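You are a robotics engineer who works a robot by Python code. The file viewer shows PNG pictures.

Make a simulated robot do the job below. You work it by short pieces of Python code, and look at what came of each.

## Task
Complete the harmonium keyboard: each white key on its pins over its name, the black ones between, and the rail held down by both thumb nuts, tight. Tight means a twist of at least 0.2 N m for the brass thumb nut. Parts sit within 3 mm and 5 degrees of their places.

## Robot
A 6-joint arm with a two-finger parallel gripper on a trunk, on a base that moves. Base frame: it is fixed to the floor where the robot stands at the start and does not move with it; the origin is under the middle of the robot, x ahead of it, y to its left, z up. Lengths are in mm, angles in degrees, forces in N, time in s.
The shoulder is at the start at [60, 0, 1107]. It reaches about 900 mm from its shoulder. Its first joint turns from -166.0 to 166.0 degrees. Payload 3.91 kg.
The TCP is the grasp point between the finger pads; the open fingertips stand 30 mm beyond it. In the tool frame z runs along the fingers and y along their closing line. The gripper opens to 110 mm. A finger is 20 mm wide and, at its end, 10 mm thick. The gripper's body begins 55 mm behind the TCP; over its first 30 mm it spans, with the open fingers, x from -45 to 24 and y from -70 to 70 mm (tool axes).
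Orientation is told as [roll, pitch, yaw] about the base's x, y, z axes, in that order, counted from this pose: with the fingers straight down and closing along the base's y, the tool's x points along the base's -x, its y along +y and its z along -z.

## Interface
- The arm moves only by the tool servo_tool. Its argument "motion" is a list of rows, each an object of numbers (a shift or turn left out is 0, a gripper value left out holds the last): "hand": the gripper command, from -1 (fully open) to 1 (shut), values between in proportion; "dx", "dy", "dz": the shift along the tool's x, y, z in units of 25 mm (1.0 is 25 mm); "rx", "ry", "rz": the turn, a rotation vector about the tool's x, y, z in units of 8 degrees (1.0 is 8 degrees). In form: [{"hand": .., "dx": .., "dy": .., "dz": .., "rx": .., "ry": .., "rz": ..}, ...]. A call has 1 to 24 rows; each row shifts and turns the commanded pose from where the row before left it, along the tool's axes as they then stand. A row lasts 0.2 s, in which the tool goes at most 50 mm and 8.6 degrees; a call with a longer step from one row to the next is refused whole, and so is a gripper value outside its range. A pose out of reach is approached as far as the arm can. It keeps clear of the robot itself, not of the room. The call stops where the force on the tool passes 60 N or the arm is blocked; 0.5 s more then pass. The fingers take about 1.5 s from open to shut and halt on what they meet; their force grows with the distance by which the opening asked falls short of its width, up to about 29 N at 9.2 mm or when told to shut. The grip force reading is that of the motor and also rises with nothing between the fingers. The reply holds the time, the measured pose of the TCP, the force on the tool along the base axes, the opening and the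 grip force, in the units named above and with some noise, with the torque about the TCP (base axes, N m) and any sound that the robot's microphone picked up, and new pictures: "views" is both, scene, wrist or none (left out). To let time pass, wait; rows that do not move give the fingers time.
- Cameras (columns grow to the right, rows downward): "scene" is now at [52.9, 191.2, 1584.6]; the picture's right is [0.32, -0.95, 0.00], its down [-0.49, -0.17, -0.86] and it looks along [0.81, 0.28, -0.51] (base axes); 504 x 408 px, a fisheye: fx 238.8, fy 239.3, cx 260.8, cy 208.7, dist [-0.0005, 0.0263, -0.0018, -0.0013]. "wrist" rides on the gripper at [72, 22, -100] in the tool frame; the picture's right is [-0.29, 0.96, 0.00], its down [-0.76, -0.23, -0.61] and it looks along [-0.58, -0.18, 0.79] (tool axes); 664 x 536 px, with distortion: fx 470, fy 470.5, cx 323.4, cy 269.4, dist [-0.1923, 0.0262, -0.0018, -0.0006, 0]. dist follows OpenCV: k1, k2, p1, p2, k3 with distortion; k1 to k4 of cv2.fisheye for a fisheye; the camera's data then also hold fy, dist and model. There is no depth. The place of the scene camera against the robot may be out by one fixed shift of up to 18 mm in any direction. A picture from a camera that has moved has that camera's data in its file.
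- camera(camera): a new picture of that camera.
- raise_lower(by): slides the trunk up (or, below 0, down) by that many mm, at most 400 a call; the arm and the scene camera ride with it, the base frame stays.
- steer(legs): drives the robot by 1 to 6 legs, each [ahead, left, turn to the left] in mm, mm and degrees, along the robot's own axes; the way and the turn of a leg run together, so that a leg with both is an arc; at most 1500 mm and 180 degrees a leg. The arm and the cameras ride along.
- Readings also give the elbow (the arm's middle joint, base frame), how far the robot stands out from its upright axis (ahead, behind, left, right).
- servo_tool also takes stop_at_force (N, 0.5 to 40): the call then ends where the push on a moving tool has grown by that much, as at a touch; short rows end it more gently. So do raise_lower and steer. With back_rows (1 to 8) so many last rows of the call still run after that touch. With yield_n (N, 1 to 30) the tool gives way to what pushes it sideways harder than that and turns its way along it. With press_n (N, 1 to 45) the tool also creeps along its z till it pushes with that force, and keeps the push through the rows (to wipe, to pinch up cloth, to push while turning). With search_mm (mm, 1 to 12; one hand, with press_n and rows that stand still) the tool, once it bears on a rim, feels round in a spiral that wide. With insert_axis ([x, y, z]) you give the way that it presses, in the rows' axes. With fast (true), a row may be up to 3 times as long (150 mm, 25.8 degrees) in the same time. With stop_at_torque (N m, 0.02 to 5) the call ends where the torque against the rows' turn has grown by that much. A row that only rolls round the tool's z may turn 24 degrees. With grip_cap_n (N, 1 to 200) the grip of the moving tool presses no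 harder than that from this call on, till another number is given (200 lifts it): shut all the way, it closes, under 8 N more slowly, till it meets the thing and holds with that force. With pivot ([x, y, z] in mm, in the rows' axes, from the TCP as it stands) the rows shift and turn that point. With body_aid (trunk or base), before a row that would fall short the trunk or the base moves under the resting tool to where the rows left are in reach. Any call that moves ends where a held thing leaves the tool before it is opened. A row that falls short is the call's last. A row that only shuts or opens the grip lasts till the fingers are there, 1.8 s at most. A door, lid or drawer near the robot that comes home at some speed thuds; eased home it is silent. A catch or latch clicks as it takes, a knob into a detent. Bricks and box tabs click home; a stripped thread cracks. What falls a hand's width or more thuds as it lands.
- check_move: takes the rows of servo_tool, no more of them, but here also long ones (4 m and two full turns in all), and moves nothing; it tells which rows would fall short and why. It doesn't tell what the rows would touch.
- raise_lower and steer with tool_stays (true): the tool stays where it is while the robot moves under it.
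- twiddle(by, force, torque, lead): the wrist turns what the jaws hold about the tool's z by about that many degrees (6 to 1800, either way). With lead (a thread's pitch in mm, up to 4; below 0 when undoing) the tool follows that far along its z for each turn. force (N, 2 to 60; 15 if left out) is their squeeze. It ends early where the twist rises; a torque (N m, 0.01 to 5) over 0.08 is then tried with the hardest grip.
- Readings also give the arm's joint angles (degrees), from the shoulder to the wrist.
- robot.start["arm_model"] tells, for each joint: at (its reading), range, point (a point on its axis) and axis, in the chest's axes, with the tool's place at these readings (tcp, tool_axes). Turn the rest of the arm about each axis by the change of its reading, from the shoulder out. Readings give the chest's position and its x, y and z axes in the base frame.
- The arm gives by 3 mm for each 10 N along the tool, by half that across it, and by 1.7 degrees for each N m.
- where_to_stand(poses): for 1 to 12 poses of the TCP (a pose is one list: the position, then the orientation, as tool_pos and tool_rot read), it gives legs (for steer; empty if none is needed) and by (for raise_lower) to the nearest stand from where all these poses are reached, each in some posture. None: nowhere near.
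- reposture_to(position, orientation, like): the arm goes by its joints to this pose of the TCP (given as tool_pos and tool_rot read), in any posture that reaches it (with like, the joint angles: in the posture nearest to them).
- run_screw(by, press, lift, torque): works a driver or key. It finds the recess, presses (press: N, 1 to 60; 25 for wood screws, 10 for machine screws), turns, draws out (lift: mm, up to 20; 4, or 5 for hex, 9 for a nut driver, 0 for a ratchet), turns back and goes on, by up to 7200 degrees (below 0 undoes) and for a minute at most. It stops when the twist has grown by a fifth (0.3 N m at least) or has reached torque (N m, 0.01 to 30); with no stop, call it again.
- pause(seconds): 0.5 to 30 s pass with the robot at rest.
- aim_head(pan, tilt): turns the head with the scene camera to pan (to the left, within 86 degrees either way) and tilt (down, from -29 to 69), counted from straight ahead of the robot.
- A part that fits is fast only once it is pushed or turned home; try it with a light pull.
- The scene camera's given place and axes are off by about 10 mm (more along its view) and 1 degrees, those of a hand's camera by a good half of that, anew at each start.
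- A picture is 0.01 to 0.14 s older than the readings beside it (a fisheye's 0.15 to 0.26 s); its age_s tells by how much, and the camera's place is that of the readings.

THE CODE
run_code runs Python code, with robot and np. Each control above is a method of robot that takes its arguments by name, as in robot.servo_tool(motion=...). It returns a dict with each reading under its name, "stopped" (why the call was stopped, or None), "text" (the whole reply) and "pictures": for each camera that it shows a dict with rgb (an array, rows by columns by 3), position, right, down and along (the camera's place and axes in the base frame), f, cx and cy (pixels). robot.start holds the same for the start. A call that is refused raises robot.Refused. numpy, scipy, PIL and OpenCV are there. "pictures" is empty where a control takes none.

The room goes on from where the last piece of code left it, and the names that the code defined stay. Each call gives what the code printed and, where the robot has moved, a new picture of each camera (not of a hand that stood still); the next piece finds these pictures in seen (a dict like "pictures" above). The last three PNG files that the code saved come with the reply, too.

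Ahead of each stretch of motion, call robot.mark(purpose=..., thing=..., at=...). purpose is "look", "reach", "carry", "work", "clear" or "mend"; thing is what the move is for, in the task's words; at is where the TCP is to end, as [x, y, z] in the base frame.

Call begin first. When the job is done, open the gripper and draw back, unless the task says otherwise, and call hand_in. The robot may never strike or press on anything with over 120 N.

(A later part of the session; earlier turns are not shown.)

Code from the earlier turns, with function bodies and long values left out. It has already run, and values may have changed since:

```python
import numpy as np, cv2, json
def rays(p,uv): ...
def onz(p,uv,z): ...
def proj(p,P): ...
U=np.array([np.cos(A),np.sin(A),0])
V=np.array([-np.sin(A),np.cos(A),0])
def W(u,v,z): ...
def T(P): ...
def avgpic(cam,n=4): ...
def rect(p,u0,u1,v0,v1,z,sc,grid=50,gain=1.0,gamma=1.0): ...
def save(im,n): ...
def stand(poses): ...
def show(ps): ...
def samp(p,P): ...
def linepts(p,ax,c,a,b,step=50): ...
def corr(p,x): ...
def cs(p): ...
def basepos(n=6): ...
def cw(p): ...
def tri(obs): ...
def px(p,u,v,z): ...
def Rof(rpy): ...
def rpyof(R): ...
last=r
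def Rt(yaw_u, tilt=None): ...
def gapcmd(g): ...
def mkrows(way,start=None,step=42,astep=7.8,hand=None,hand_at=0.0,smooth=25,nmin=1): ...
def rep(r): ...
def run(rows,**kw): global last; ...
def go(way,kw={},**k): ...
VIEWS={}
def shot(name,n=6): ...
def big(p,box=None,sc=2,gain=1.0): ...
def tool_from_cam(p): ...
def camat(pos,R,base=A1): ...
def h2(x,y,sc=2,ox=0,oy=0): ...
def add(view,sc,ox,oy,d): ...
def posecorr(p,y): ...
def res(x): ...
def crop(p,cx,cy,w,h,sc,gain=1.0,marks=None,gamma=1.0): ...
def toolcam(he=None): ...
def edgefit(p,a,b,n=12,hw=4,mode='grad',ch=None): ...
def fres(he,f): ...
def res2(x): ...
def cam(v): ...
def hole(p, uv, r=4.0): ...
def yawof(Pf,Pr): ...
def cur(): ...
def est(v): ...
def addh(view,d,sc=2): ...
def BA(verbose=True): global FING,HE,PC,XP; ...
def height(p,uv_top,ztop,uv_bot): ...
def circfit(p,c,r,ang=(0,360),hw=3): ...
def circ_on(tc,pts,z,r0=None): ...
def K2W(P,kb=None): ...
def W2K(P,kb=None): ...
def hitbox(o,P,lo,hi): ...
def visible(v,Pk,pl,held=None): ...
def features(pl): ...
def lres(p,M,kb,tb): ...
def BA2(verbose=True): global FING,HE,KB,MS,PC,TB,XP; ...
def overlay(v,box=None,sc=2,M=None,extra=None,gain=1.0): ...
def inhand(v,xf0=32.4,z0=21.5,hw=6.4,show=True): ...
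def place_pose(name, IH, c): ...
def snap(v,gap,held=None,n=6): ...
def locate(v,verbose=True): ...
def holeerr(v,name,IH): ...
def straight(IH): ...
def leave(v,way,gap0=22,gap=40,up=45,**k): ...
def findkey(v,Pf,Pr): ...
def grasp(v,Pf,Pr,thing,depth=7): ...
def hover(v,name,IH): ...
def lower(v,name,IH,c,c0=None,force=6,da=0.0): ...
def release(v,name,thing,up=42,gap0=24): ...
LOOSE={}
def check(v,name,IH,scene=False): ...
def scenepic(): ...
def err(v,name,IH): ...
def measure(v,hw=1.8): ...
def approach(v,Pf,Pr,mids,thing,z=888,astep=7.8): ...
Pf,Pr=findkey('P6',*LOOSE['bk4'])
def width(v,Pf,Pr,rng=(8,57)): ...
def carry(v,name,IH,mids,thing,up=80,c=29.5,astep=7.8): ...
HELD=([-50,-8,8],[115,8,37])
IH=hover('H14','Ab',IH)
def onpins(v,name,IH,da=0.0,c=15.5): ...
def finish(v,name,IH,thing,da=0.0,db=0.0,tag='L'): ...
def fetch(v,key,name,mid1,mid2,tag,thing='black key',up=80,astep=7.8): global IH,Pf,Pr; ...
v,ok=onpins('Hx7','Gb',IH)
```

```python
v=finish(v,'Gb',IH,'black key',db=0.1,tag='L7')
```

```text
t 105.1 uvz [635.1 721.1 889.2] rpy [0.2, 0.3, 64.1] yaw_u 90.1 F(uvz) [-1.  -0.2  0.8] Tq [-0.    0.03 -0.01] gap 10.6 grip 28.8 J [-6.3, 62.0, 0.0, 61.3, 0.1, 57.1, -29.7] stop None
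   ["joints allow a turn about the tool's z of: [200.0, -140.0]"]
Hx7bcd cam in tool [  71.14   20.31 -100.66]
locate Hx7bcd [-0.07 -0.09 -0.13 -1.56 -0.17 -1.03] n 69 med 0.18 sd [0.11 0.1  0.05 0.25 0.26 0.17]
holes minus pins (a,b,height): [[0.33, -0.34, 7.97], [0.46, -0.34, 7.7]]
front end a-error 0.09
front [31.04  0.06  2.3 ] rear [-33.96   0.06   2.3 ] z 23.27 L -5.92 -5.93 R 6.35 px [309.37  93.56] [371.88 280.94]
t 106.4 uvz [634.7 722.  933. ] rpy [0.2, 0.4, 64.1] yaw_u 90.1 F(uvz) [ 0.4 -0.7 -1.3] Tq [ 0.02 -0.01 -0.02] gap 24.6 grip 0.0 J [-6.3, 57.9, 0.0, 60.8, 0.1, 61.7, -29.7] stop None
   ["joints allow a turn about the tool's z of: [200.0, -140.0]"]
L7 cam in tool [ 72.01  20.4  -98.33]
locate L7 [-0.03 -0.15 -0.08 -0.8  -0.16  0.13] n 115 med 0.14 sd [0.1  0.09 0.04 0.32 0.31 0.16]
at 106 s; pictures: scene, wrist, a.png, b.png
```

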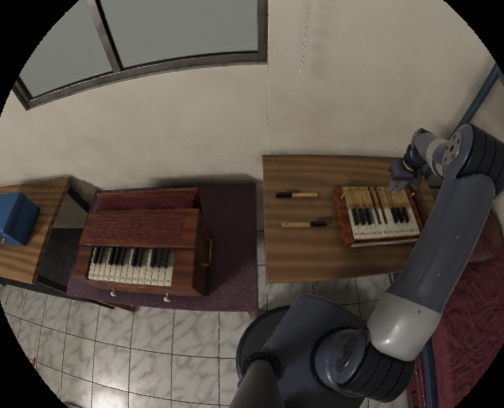

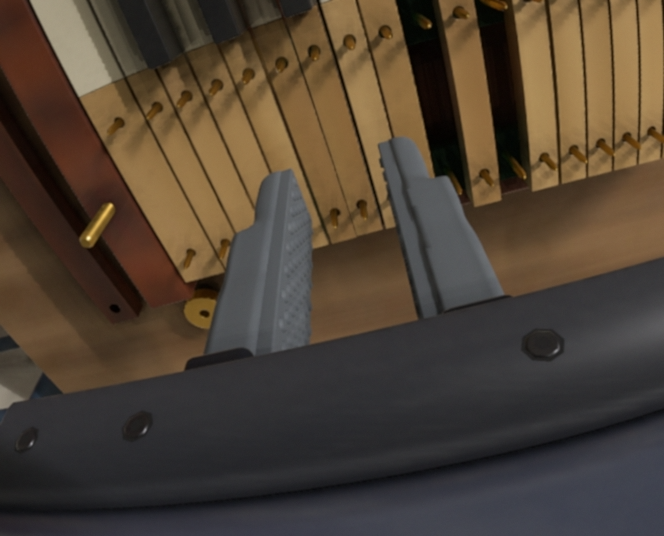

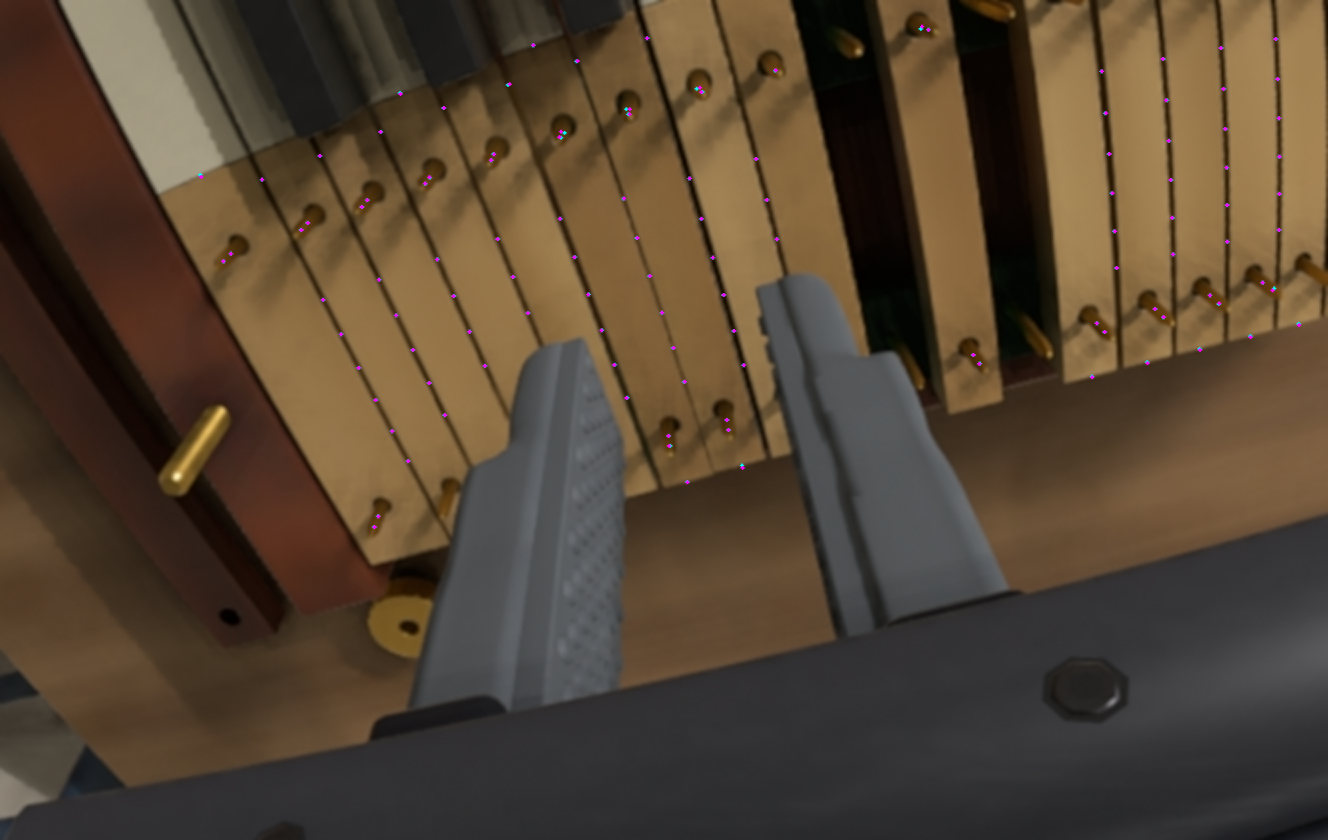

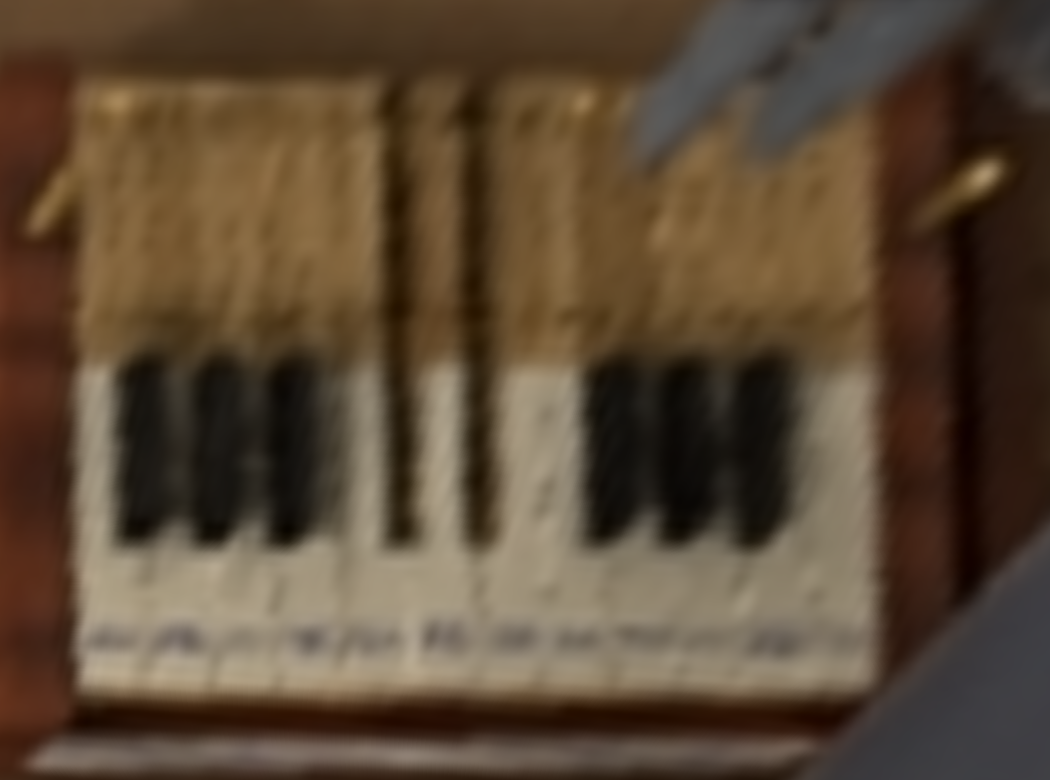

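```python
def fetch(v,key,name,mid1,mid2,tag,thing='black key',up=80,astep=7.8):
    global Pf,Pr,IH
    approach(v,*LOOSE[key],mid1,thing,astep=astep)
    snap('P'+tag,40); Pf,Pr=findkey('P'+tag,*LOOSE[key])
    if not(np.linalg.norm(Pf-LOOSE[key][0])<5 and np.linalg.norm(Pr-LOOSE[key][1])<5): save(big(VIEWS['P'+tag]),'c.png'); raise Exception('key not where expected')
    grasp('P'+tag,Pf,Pr,thing,depth=6.5)
    snap('G'+tag,12,HELD); IH=straight(inhand('G'+tag,z0=23,hw=6.1)); save(big(VIEWS['G'+tag],(200,0,520,330),3),'b.png')
    assert 9<last['finger_gap']<12 and 19<IH[0][2]<26
    carry('G'+tag,name,IH,mid2,thing,up=up,astep=astep)
    IH=hover('H'+tag,name,IH)
fetch('L7','bk2','Eb',[(W(330,660,942),Rt(168))],[(W(350,665,950),Rt(160))],'x8',up=90)
```

```text
13 every row is in reach
t 109.5 uvz [286.9 648.6 888.4] rpy [-0.1, -0.1, 153.2] yaw_u 179.2 F(uvz) [ 1.2  0.5 -0.5] Tq [-0.03 -0.    0.01] gap 40.4 grip 0.2 J [-44.7, 47.0, 0.0, 94.9, 0.1, 37.9, -80.4] stop None
   ["joints allow a turn about the tool's z of: [250.0, -90.0]"]
Px8 cam in tool [ 72.81  20.77 -98.76]
holes [320.4 652.6 810.6] [255.4 654.  810.6] radii 2.15 2.05 yaw 178.73 moved [-0.1  0.6  0.1] [-0.2  0.7  0.1]
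t 111.9 uvz [287.1 651.2 836.5] rpy [-0.1, 0.4, 152.8] yaw_u 178.8 F(uvz) [ 0.1  0.  -0.2] Tq [-0.01  0.03 -0.03] gap 10.4 grip 29.0 J [-44.8, 54.6, 0.0, 93.4, -0.7, 31.9, -79.2] stop None
   ['mean force: [0.08, 0.16, -0.15]', "joints allow a turn about the tool's z of: [250.0, -90.0]"]
Gx8 cam in tool [  71.7    21.58 -100.54]
front [32.25 -0.17  2.21] rear [-32.75   0.2    2.21] z 23.91 L -6.06 -5.82 R 6.18 px [308.98  89.29] [371.63 276.82]
18 every row is in reach
t 115.6 uvz [598.8 722.5 908.7] rpy [0.2, 0.1, 64.0] yaw_u 90.0 F(uvz) [-0.4  0.  -1.3] Tq [0.01 0.03 0.02] gap 10.4 grip 28.5 J [-9.7, 58.0, 0.0, 65.5, 0.2, 56.6, -26.3] stop None
   ['mean force: [-0.12, -0.06, -0.71]', "joints allow a turn about the tool's z of: [190.0, -140.0]"]
Hx8 cam in tool [ 71.22  20.55 -99.2 ]
front [3.266e+01 1.000e-02 2.130e+00] rear [-32.34   0.25   2.13] z 23.74 L -5.8 -5.82 R 6.38 px [309.62  87.11] [371.74 276.2 ]
locate Hx8 [ 0.02 -0.2  -0.03 -0.44  0.64  0.3 ] n 131 med 0.13 sd [0.08 0.07 0.04 0.21 0.24 0.12]
holes minus pins (a,b,height): [[3.19, 0.96, 27.06], [3.37, 0.96, 27.11]]
at 116 s; pictures: scene, wrist, b.png, a.png
```

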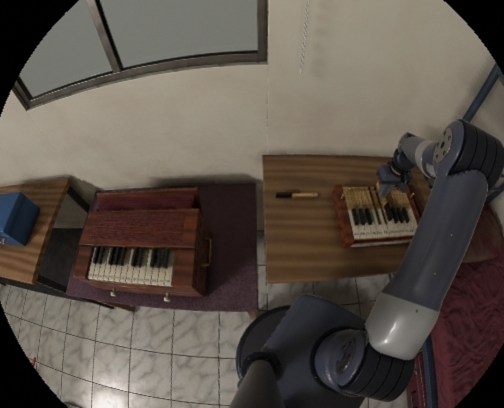

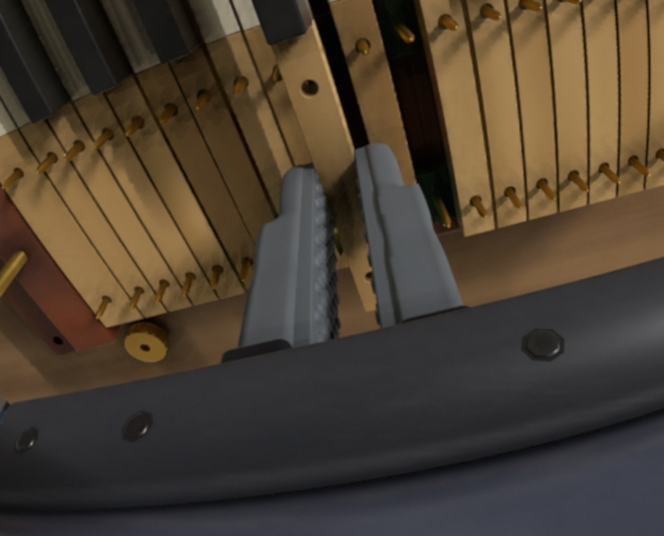

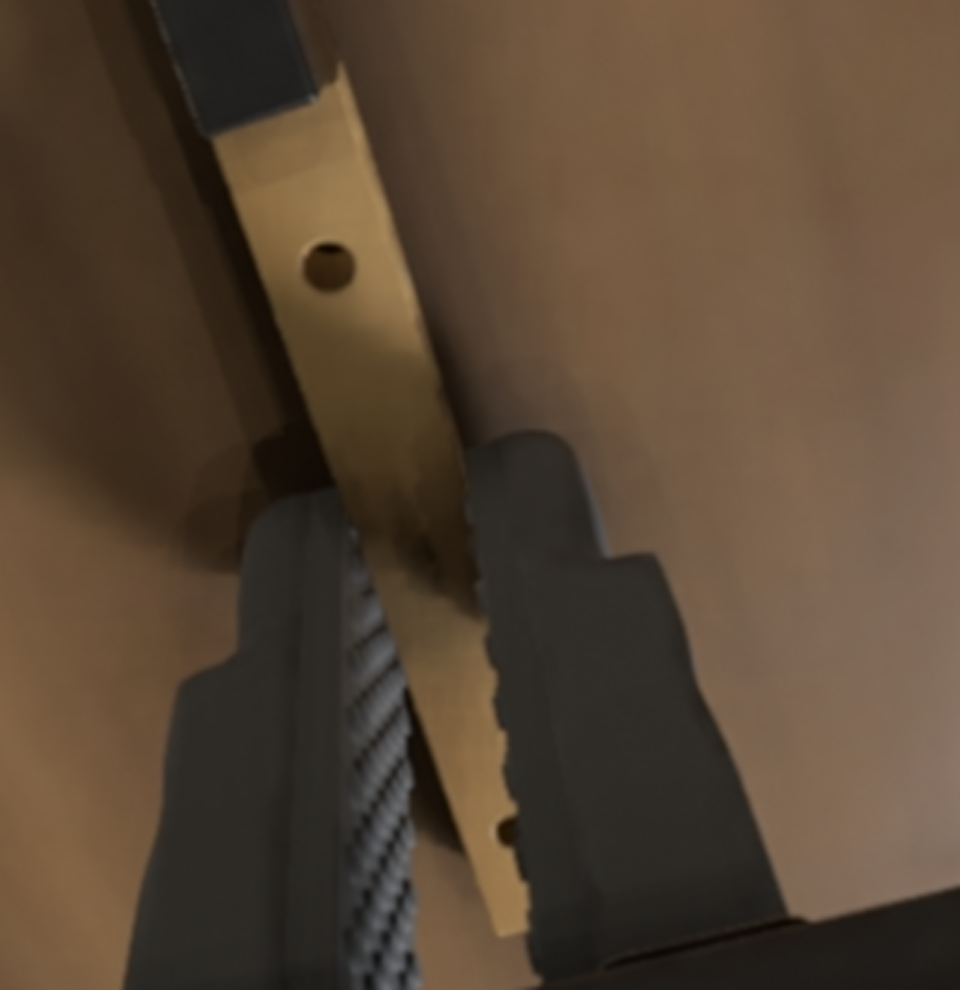

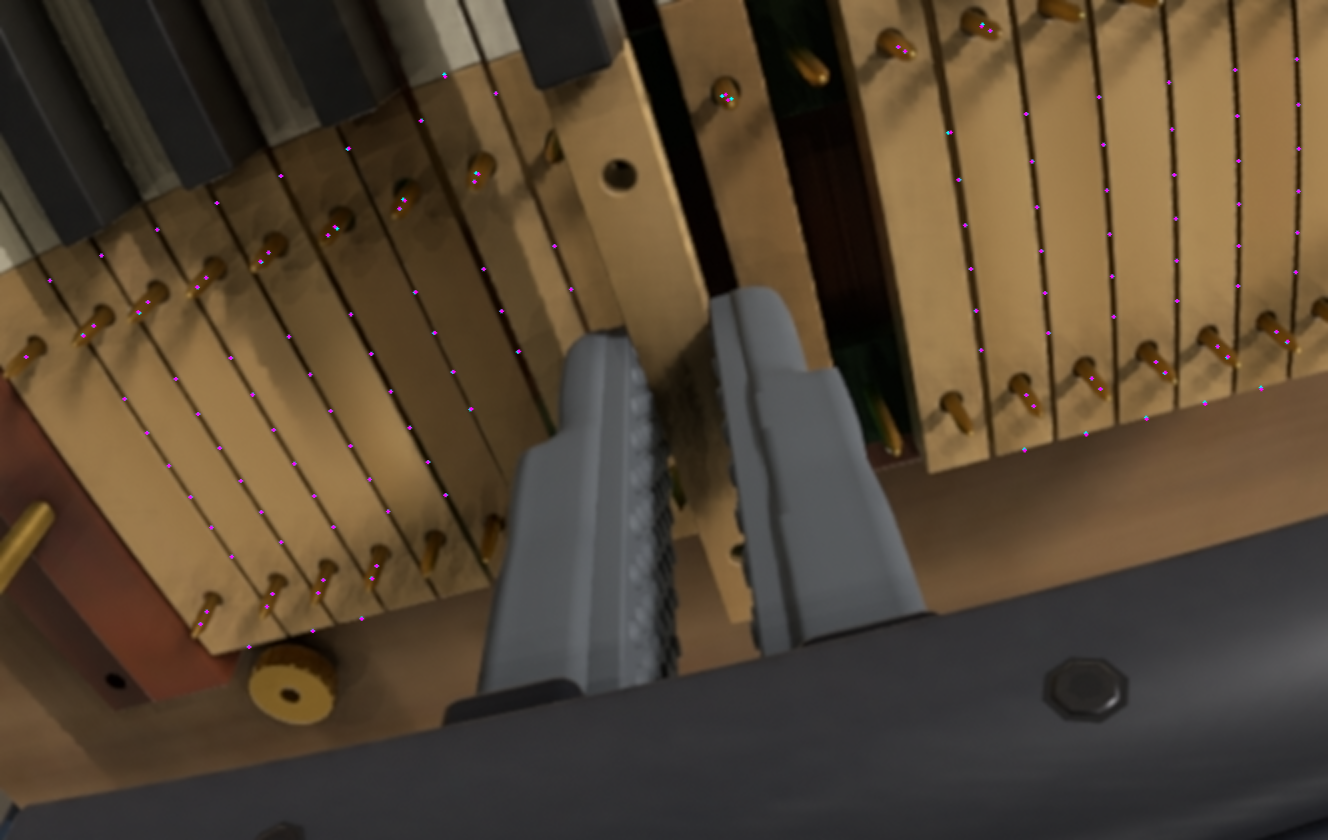

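```python
v,ok=onpins('Hx8','Eb',IH)
```

```text
t 116.2 uvz [594.2 722.1 908.9] rpy [0.2, 0.2, 64.1] yaw_u 90.1 F(uvz) [ 0.4 -0.  -0.1] Tq [-0.    0.01  0.  ] gap 10.4 grip 29.1 J [-9.9, 57.8, 0.0, 66.1, 0.2, 56.2, -26.1] stop None
   ["joints allow a turn about the tool's z of: [190.0, -140.0]"]
Hx8b cam in tool [ 71.36  20.45 -98.78]
locate Hx8b [ 0.05 -0.11 -0.09  0.15 -0.57 -0.5 ] n 133 med 0.15 sd [0.09 0.06 0.04 0.2  0.25 0.13]
holes minus pins (a,b,height): [[-0.25, -0.25, 26.13], [-0.17, -0.25, 26.16]]
front end a-error -0.4
t 117.4 uvz [594.5 723.4 896.7] rpy [-0.3, 0.2, 64.5] yaw_u 90.5 F(uvz) [ 0.2 -0.  -0.1] Tq [ 0.    0.   -0.01] gap 10.4 grip 28.8 J [-10.2, 58.9, 0.0, 66.2, -0.4, 54.9, -26.1] stop None
   ["joints allow a turn about the tool's z of: [190.0, -140.0]"]
Hx8bc cam in tool [ 73.29  19.53 -99.65]
locate Hx8bc [ 0.07 -0.14 -0.09 -0.71  1.31 -0.3 ] n 124 med 0.16 sd [0.09 0.07 0.04 0.2  0.25 0.13]
holes minus pins (a,b,height): [[-0.21, 0.22, 14.93], [-0.67, 0.22, 14.82]]
front end a-error 0.64
at 117 s; pictures: scene, wrist, a.png
```

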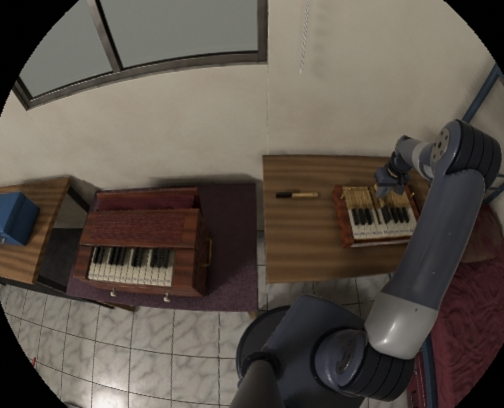

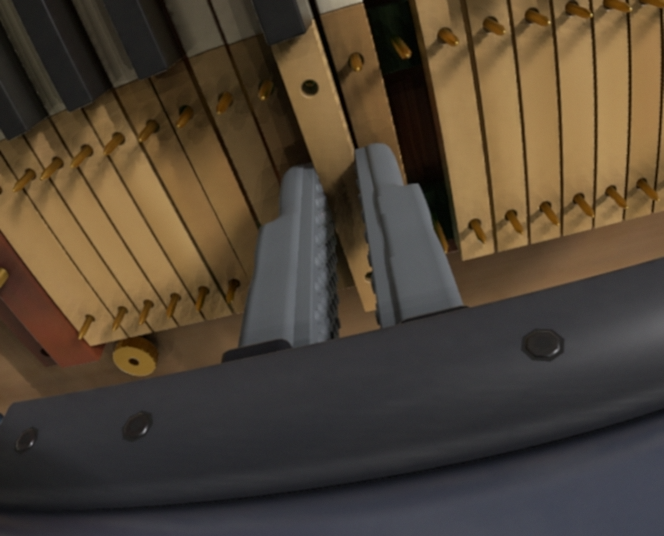

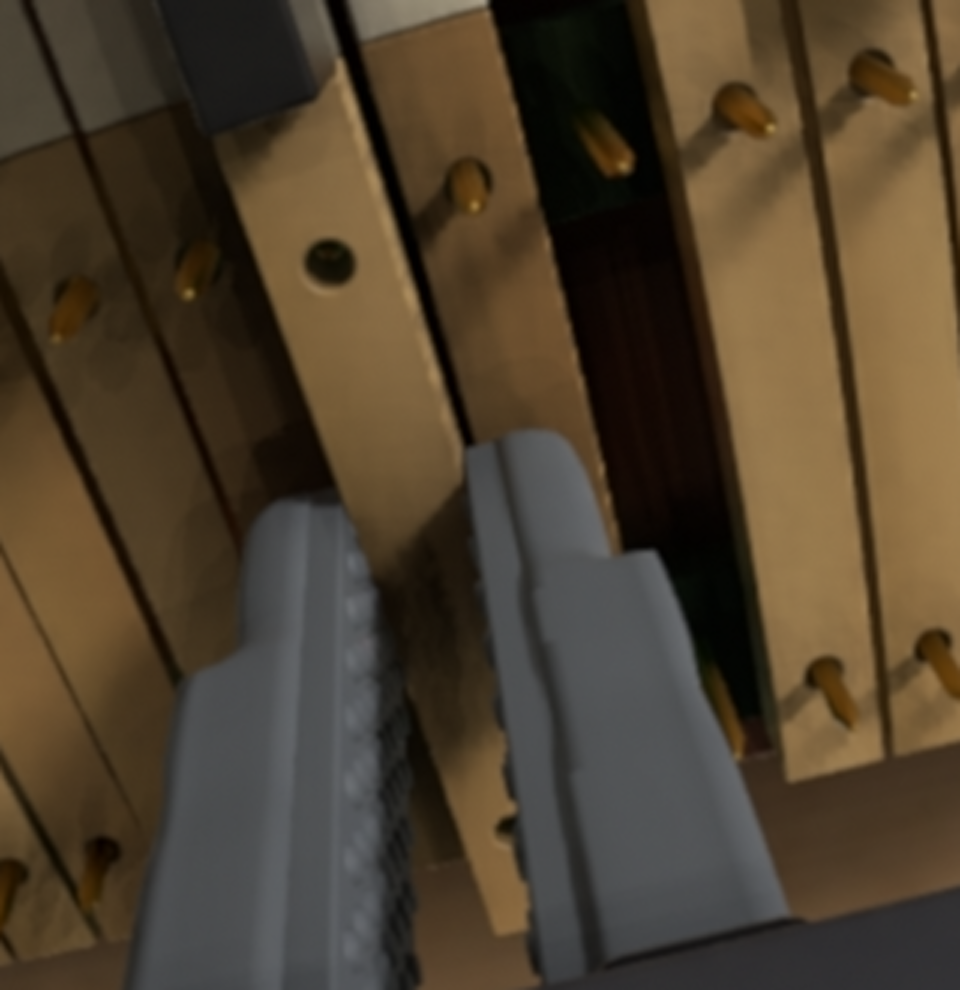

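```python
v=finish(v,'Eb',IH,'black key',db=0.1,tag='L8')
```

```text
t 118.5 uvz [596.5 722.2 889.9] rpy [0.2, -0.1, 64.0] yaw_u 90.0 F(uvz) [-0.9 -0.5  0.3] Tq [-0.04 -0.02  0.  ] gap 10.4 grip 29.3 J [-9.9, 59.6, 0.0, 66.3, 0.4, 54.1, -26.2] stop None
   ["joints allow a turn about the tool's z of: [190.0, -140.0]"]
Hx8bcd cam in tool [  71.36   21.09 -100.35]
locate Hx8bcd [ 0.02 -0.15 -0.14 -0.87  0.06 -0.54] n 125 med 0.12 sd [0.08 0.06 0.04 0.18 0.2  0.12]
holes minus pins (a,b,height): [[-0.16, 0.21, 8.5], [-0.13, 0.21, 8.94]]
front end a-error -0.22
front [32.67 -0.08  2.25] rear [-32.33   0.06   2.25] z 23.63 L -5.92 -5.91 R 6.35 px [308.78  88.15] [370.77 276.45]
t 119.8 uvz [595.1 721.8 934.7] rpy [0.2, -0.1, 64.0] yaw_u 90.0 F(uvz) [-0.4 -0.2  0.6] Tq [ 0.01 -0.    0.03] gap 24.3 grip 0.1 J [-9.9, 55.0, 0.0, 66.5, 0.3, 58.5, -26.2] stop None
   ["joints allow a turn about the tool's z of: [190.0, -140.0]"]
L8 cam in tool [ 72.56  21.51 -99.95]
locate L8 [ 0.06 -0.06 -0.13  0.06  0.08 -1.55] n 170 med 0.14 sd [0.09 0.07 0.03 0.23 0.3  0.14]
at 120 s; pictures: scene, wrist, a.png, b.png
```

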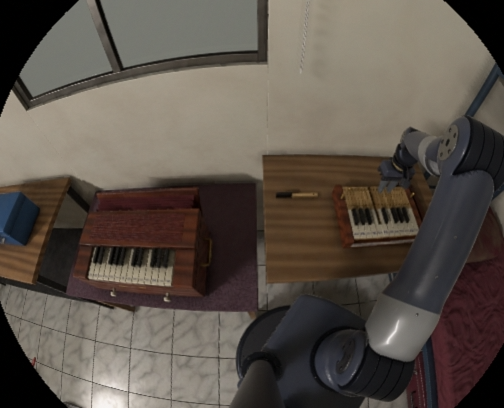

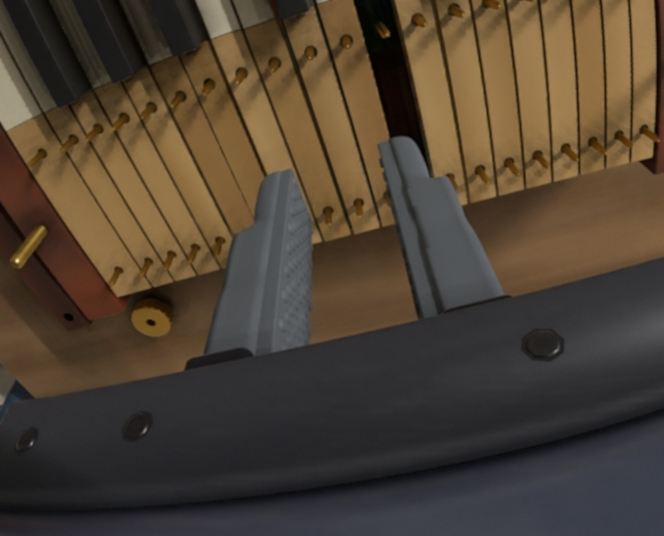

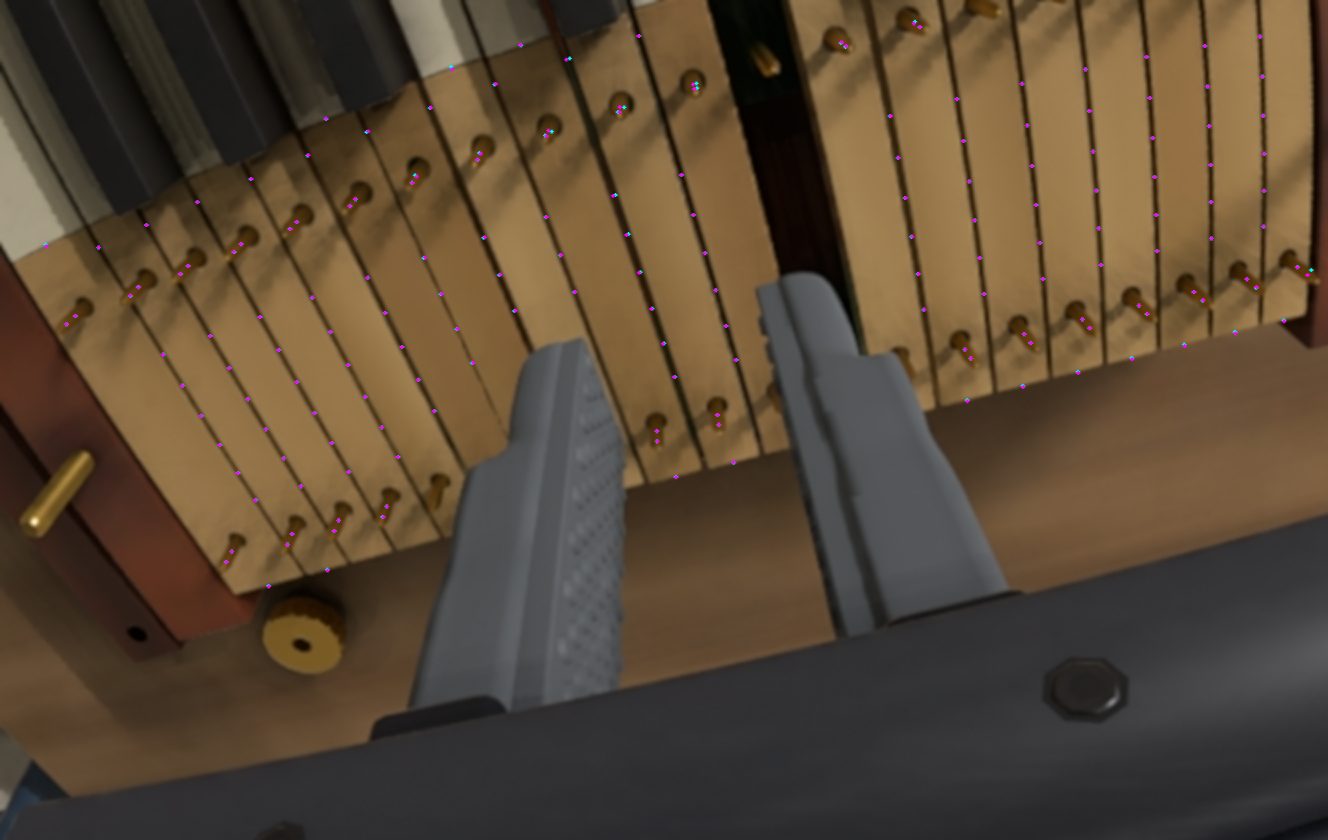

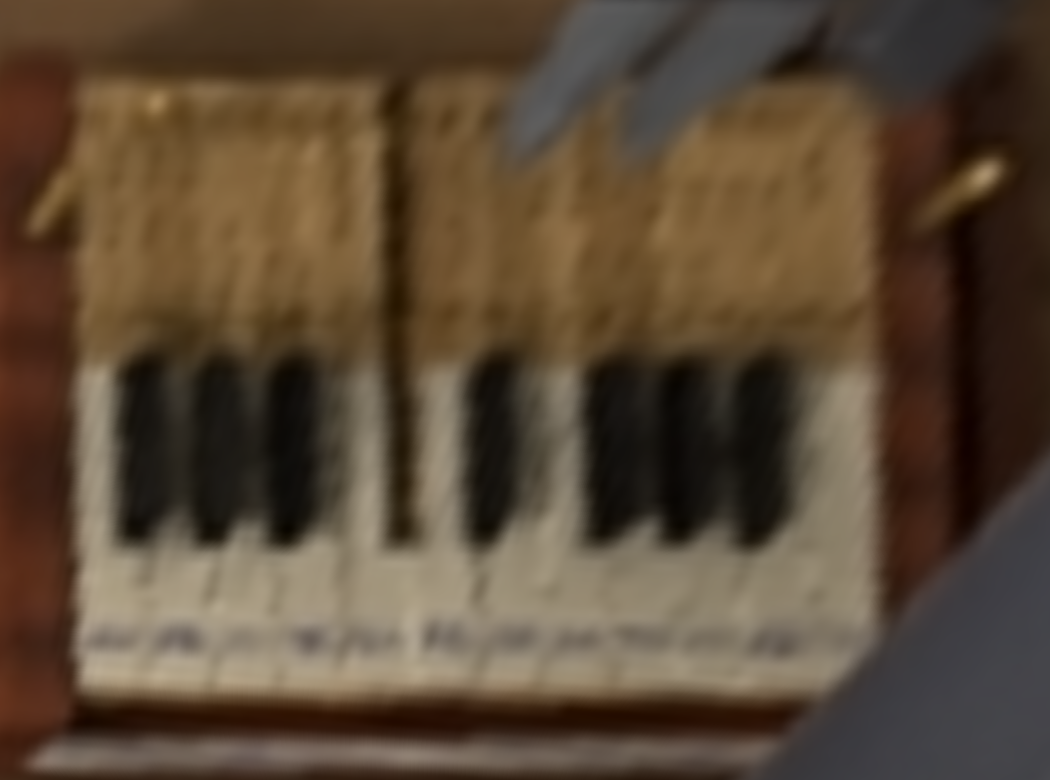

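```python
fetch('L8','bk1','Db',[(W(375,762,945),Rt(12))],[(W(395,760,952),Rt(15))],'x9',up=90)
```

```text
13 every row is in reach
t 123.0 uvz [330.7 770.1 887.4] rpy [-0.3, -0.2, -25.6] yaw_u 0.4 F(uvz) [0.3 0.7 0.4] Tq [0.   0.02 0.01] gap 40.6 grip 0.0 J [-38.2, 59.1, 0.0, 67.9, -0.3, 53.0, 92.1] stop None
   ["joints allow a turn about the tool's z of: [80.0, -260.0]"]
Px9 cam in tool [ 72.46  21.37 -98.97]
holes [296.9 769.3 810.9] [361.9 769.3 810.9] radii 2.07 2.01 yaw 0.05 moved [-2.8  0.  -0.1] [-2.5 -0.1 -0.1]
t 124.9 uvz [331.2 770.9 834.1] rpy [-0.1, 0.2, -26.1] yaw_u -0.1 F(uvz) [-0.4  0.   0.4] Tq [0.   0.04 0.  ] gap 10.3 grip 29.4 J [-38.1, 65.1, 0.0, 66.9, 0.3, 47.9, 92.1] stop None
   ['mean force: [0.11, 0.05, -0.13]', "joints allow a turn about the tool's z of: [80.0, -260.0]"]
Gx9 cam in tool [  70.3    21.68 -100.29]
front [32.95 -0.35  2.15] rear [-3.205e+01 -3.000e-02  2.150e+00] z 21.92 L -6.03 -5.91 R 6.16 px [307.56  88.23] [371.1  279.19]
18 every row is in reach
t 128.6 uvz [568.3 719.5 909.4] rpy [0.3, -0.2, 64.0] yaw_u 90.0 F(uvz) [-0.9 -0.5 -0.6] Tq [-0.01 -0.   -0.01] gap 10.3 grip 29.3 J [-12.4, 56.0, 0.0, 69.7, 0.4, 54.1, -23.8] stop None
   ['mean force: [-0.09, -0.03, -1.08]', "joints allow a turn about the tool's z of: [190.0, -150.0]"]
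Hx9 cam in tool [ 69.85  20.57 -98.54]
front [3.286e+01 2.000e-02 2.150e+00] rear [-32.14   0.36   2.15] z 22.03 L -5.8 -5.83 R 6.34 px [309.39  88.01] [372.38 278.91]
locate Hx9 [ 0.04 -0.09 -0.14 -0.88 -0.4  -0.09] n 159 med 0.17 sd [0.08 0.06 0.03 0.17 0.24 0.13]
holes minus pins (a,b,height): [[-0.84, -1.86, 28.26], [-0.73, -1.86, 28.64]]
at 129 s; pictures: scene, wrist, b.png, a.png
```

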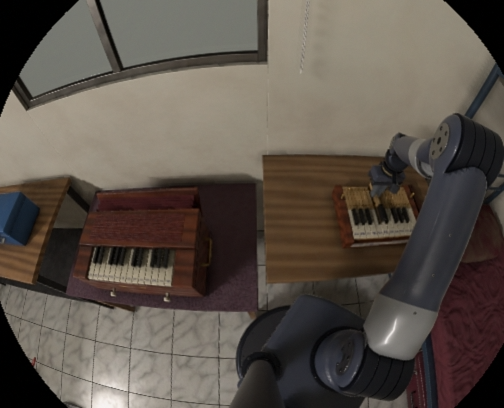

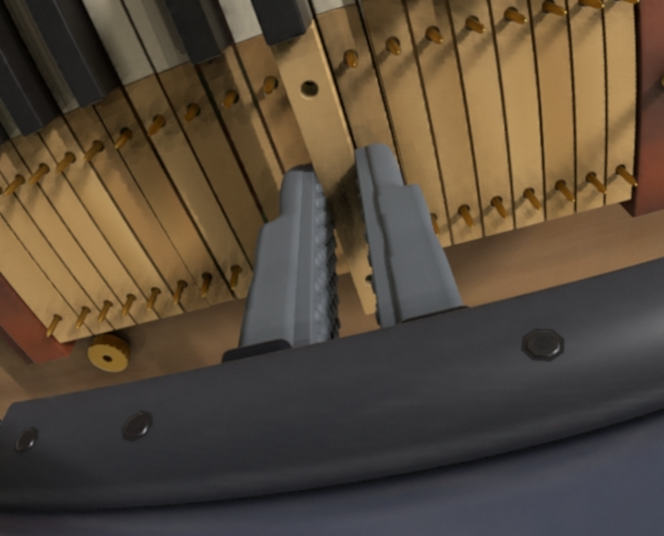

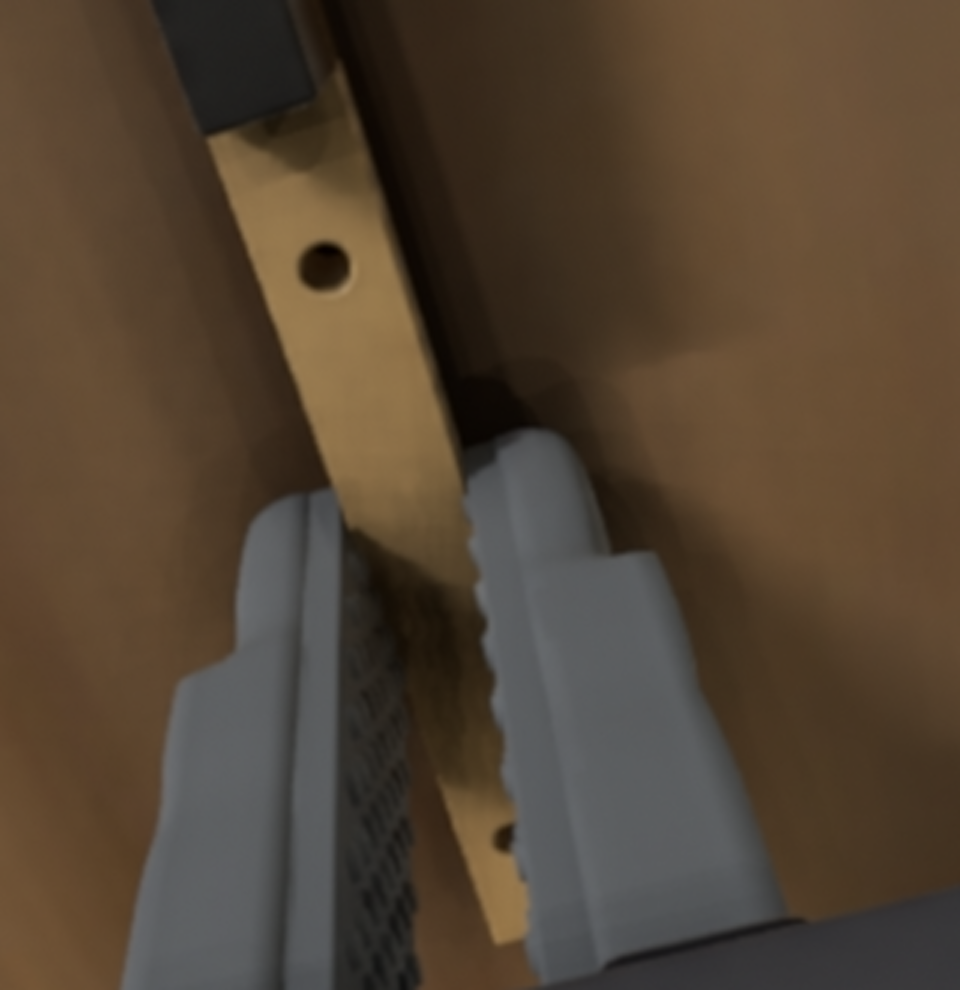

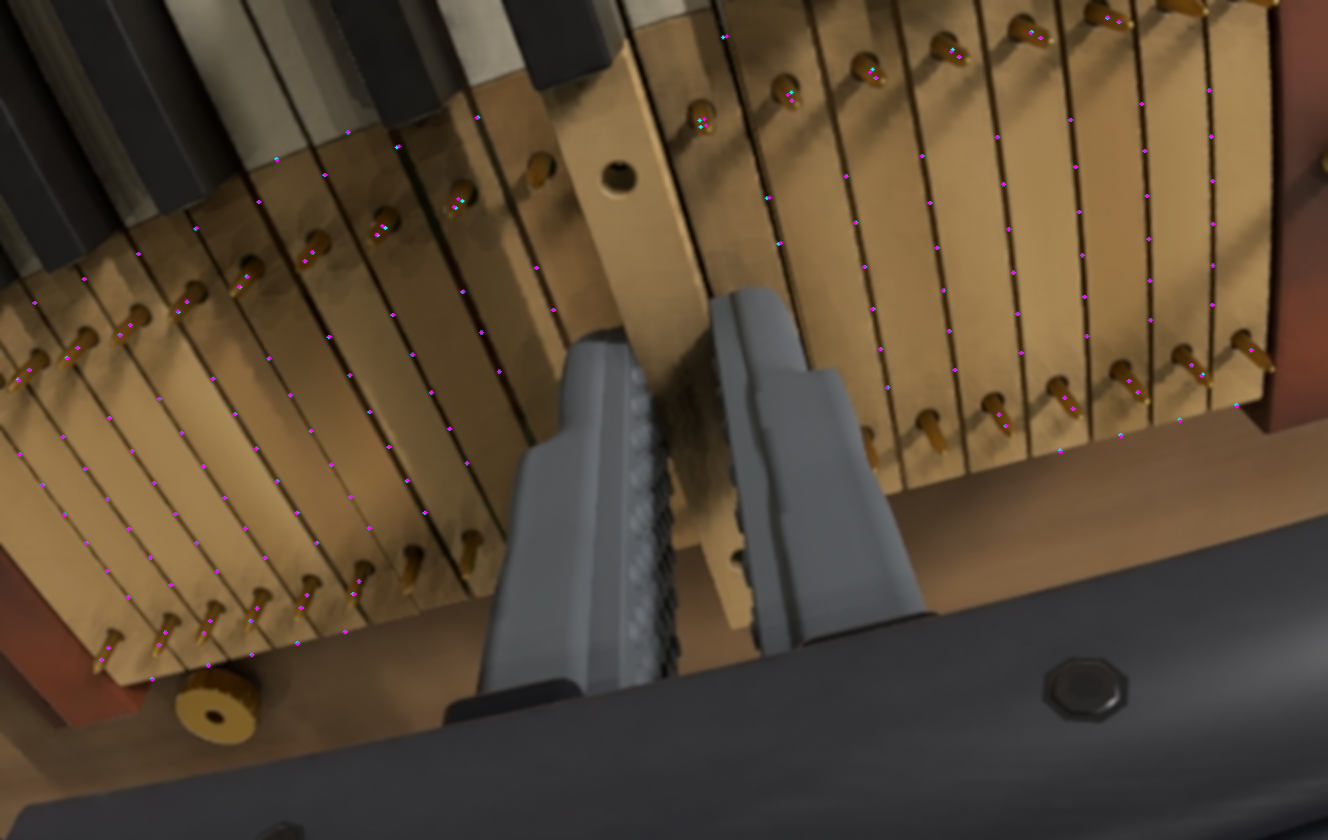

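```python
v,ok=onpins('Hx9','Db',IH)
if ok and err(v,'Db',IH)<1.0: v=finish(v,'Db',IH,'black key',db=0.1,tag='L9')
```

```text
t 129.3 uvz [569.8 722.3 906.9] rpy [0.3, 0.4, 64.1] yaw_u 90.1 F(uvz) [-0.2  1.3 -0.3] Tq [ 0.   -0.01  0.01] gap 10.3 grip 29.1 J [-12.6, 56.8, 0.0, 68.6, 0.1, 55.0, -23.4] stop None
   ["joints allow a turn about the tool's z of: [190.0, -150.0]"]
Hx9b cam in tool [ 70.18  21.59 -99.4 ]
locate Hx9b [ 0.08 -0.13 -0.1  -1.13  0.08 -0.63] n 155 med 0.19 sd [0.09 0.06 0.03 0.18 0.26 0.13]
holes minus pins (a,b,height): [[-0.61, 0.66, 26.43], [-0.48, 0.66, 26.16]]
front end a-error -0.85
t 130.4 uvz [569.6 722.1 895. ] rpy [-0.2, 0.2, 64.0] yaw_u 90.0 F(uvz) [ 0.5 -3.4  1.4] Tq [-0.09 -0.03 -0.03] gap 10.3 grip 28.4 J [-12.7, 57.9, 0.0, 68.9, -0.4, 53.3, -22.9] stop None
   ["joints allow a turn about the tool's z of: [190.0, -150.0]"]
Hx9bc cam in tool [ 70.82  23.02 -99.33]
locate Hx9bc [ 0.09 -0.13 -0.12  0.23 -0.01 -0.23] n 154 med 0.15 sd [0.09 0.05 0.03 0.15 0.23 0.13]
holes minus pins (a,b,height): [[-0.92, 0.45, 14.77], [-0.75, 0.45, 14.75]]
front end a-error -1.23
at 130 s; pictures: scene, wrist, a.png
```

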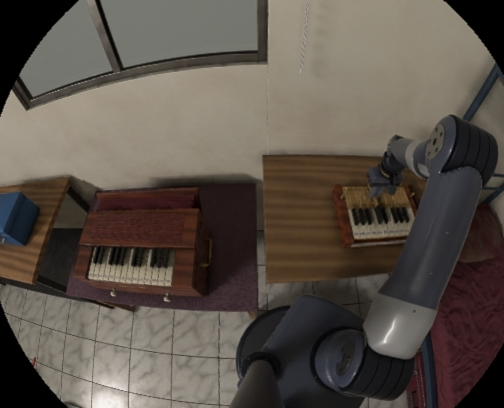

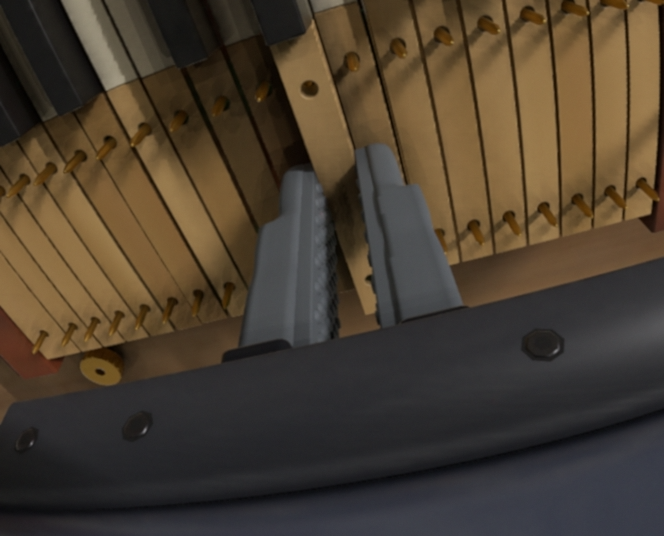

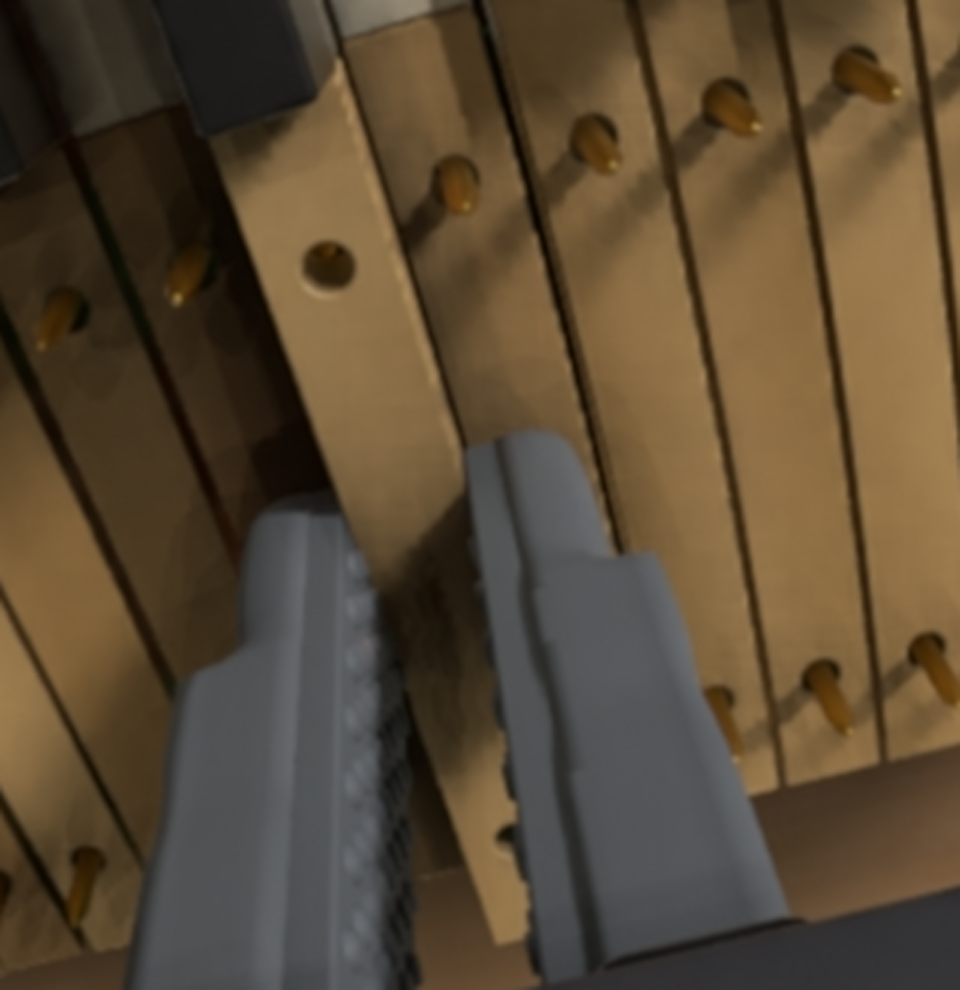

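```python
pos,R=place_pose('Db',IH,14.6); go([(pos+0.25*U-0.3*V,R)],start=est(v),nmin=2)
v='Hx9e'; check(v,'Db',IH)
if err(v,'Db',IH)<0.8: v=finish(v,'Db',IH,'black key',da=0.1,db=0.0,tag='L9')
```

```text
t 131.2 uvz [569.3 722.6 895.2] rpy [0.3, 0.1, 64.4] yaw_u 90.4 F(uvz) [-1.5 -0.4 -0.6] Tq [-0.03  0.03 -0.05] gap 10.3 grip 29.1 J [-12.4, 58.0, 0.0, 68.8, 0.4, 53.5, -24.2] stop None
   ["joints allow a turn about the tool's z of: [190.0, -140.0]"]
Hx9e cam in tool [ 70.91  20.41 -98.87]
locate Hx9e [-0.03 -0.28 -0.08 -0.82 -0.13 -0.17] n 154 med 0.18 sd [0.08 0.06 0.03 0.16 0.21 0.12]
holes minus pins (a,b,height): [[0.35, 0.45, 14.52], [-0.0, 0.45, 14.66]]
front end a-error 1.0
t 132.1 uvz [568.9 722.9 890.1] rpy [0.0, 0.3, 64.4] yaw_u 90.4 F(uvz) [-0.5 -0.4 -0.5] Tq [-0.04 -0.03 -0.02] gap 10.3 grip 28.8 J [-12.6, 58.3, 0.0, 68.9, -0.2, 52.8, -23.7] stop None
   ["joints allow a turn about the tool's z of: [190.0, -150.0]"]
Hx9ed cam in tool [  70.53   21.13 -100.83]
locate Hx9ed [ 0.04 -0.12 -0.14 -0.42 -1.36 -1.3 ] n 146 med 0.14 sd [0.08 0.05 0.03 0.15 0.21 0.12]
holes minus pins (a,b,height): [[0.38, 0.46, 10.47], [0.05, 0.46, 10.53]]
front end a-error 0.99
front [32.89  0.07  2.22] rear [-32.11   0.14   2.22] z 21.99 L -5.91 -5.93 R 6.34 px [308.91  88.74] [371.41 279.03]
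t 133.4 uvz [569.5 722.1 932.5] rpy [-0.1, 0.3, 64.0] yaw_u 90.0 F(uvz) [-0.3 -0.8 -0.3] Tq [-0.01 -0.03 -0.02] gap 24.7 grip 0.0 J [-12.5, 53.9, 0.0, 68.8, -0.2, 57.4, -23.2] stop None
   ["joints allow a turn about the tool's z of: [190.0, -150.0]"]
L9 cam in tool [  71.29   21.5  -101.07]
locate L9 [-0.01 -0.16 -0.13 -0.73 -0.05 -1.43] n 180 med 0.16 sd [0.08 0.07 0.03 0.22 0.28 0.14]
at 133 s; pictures: scene, wrist, a.png, b.png
```

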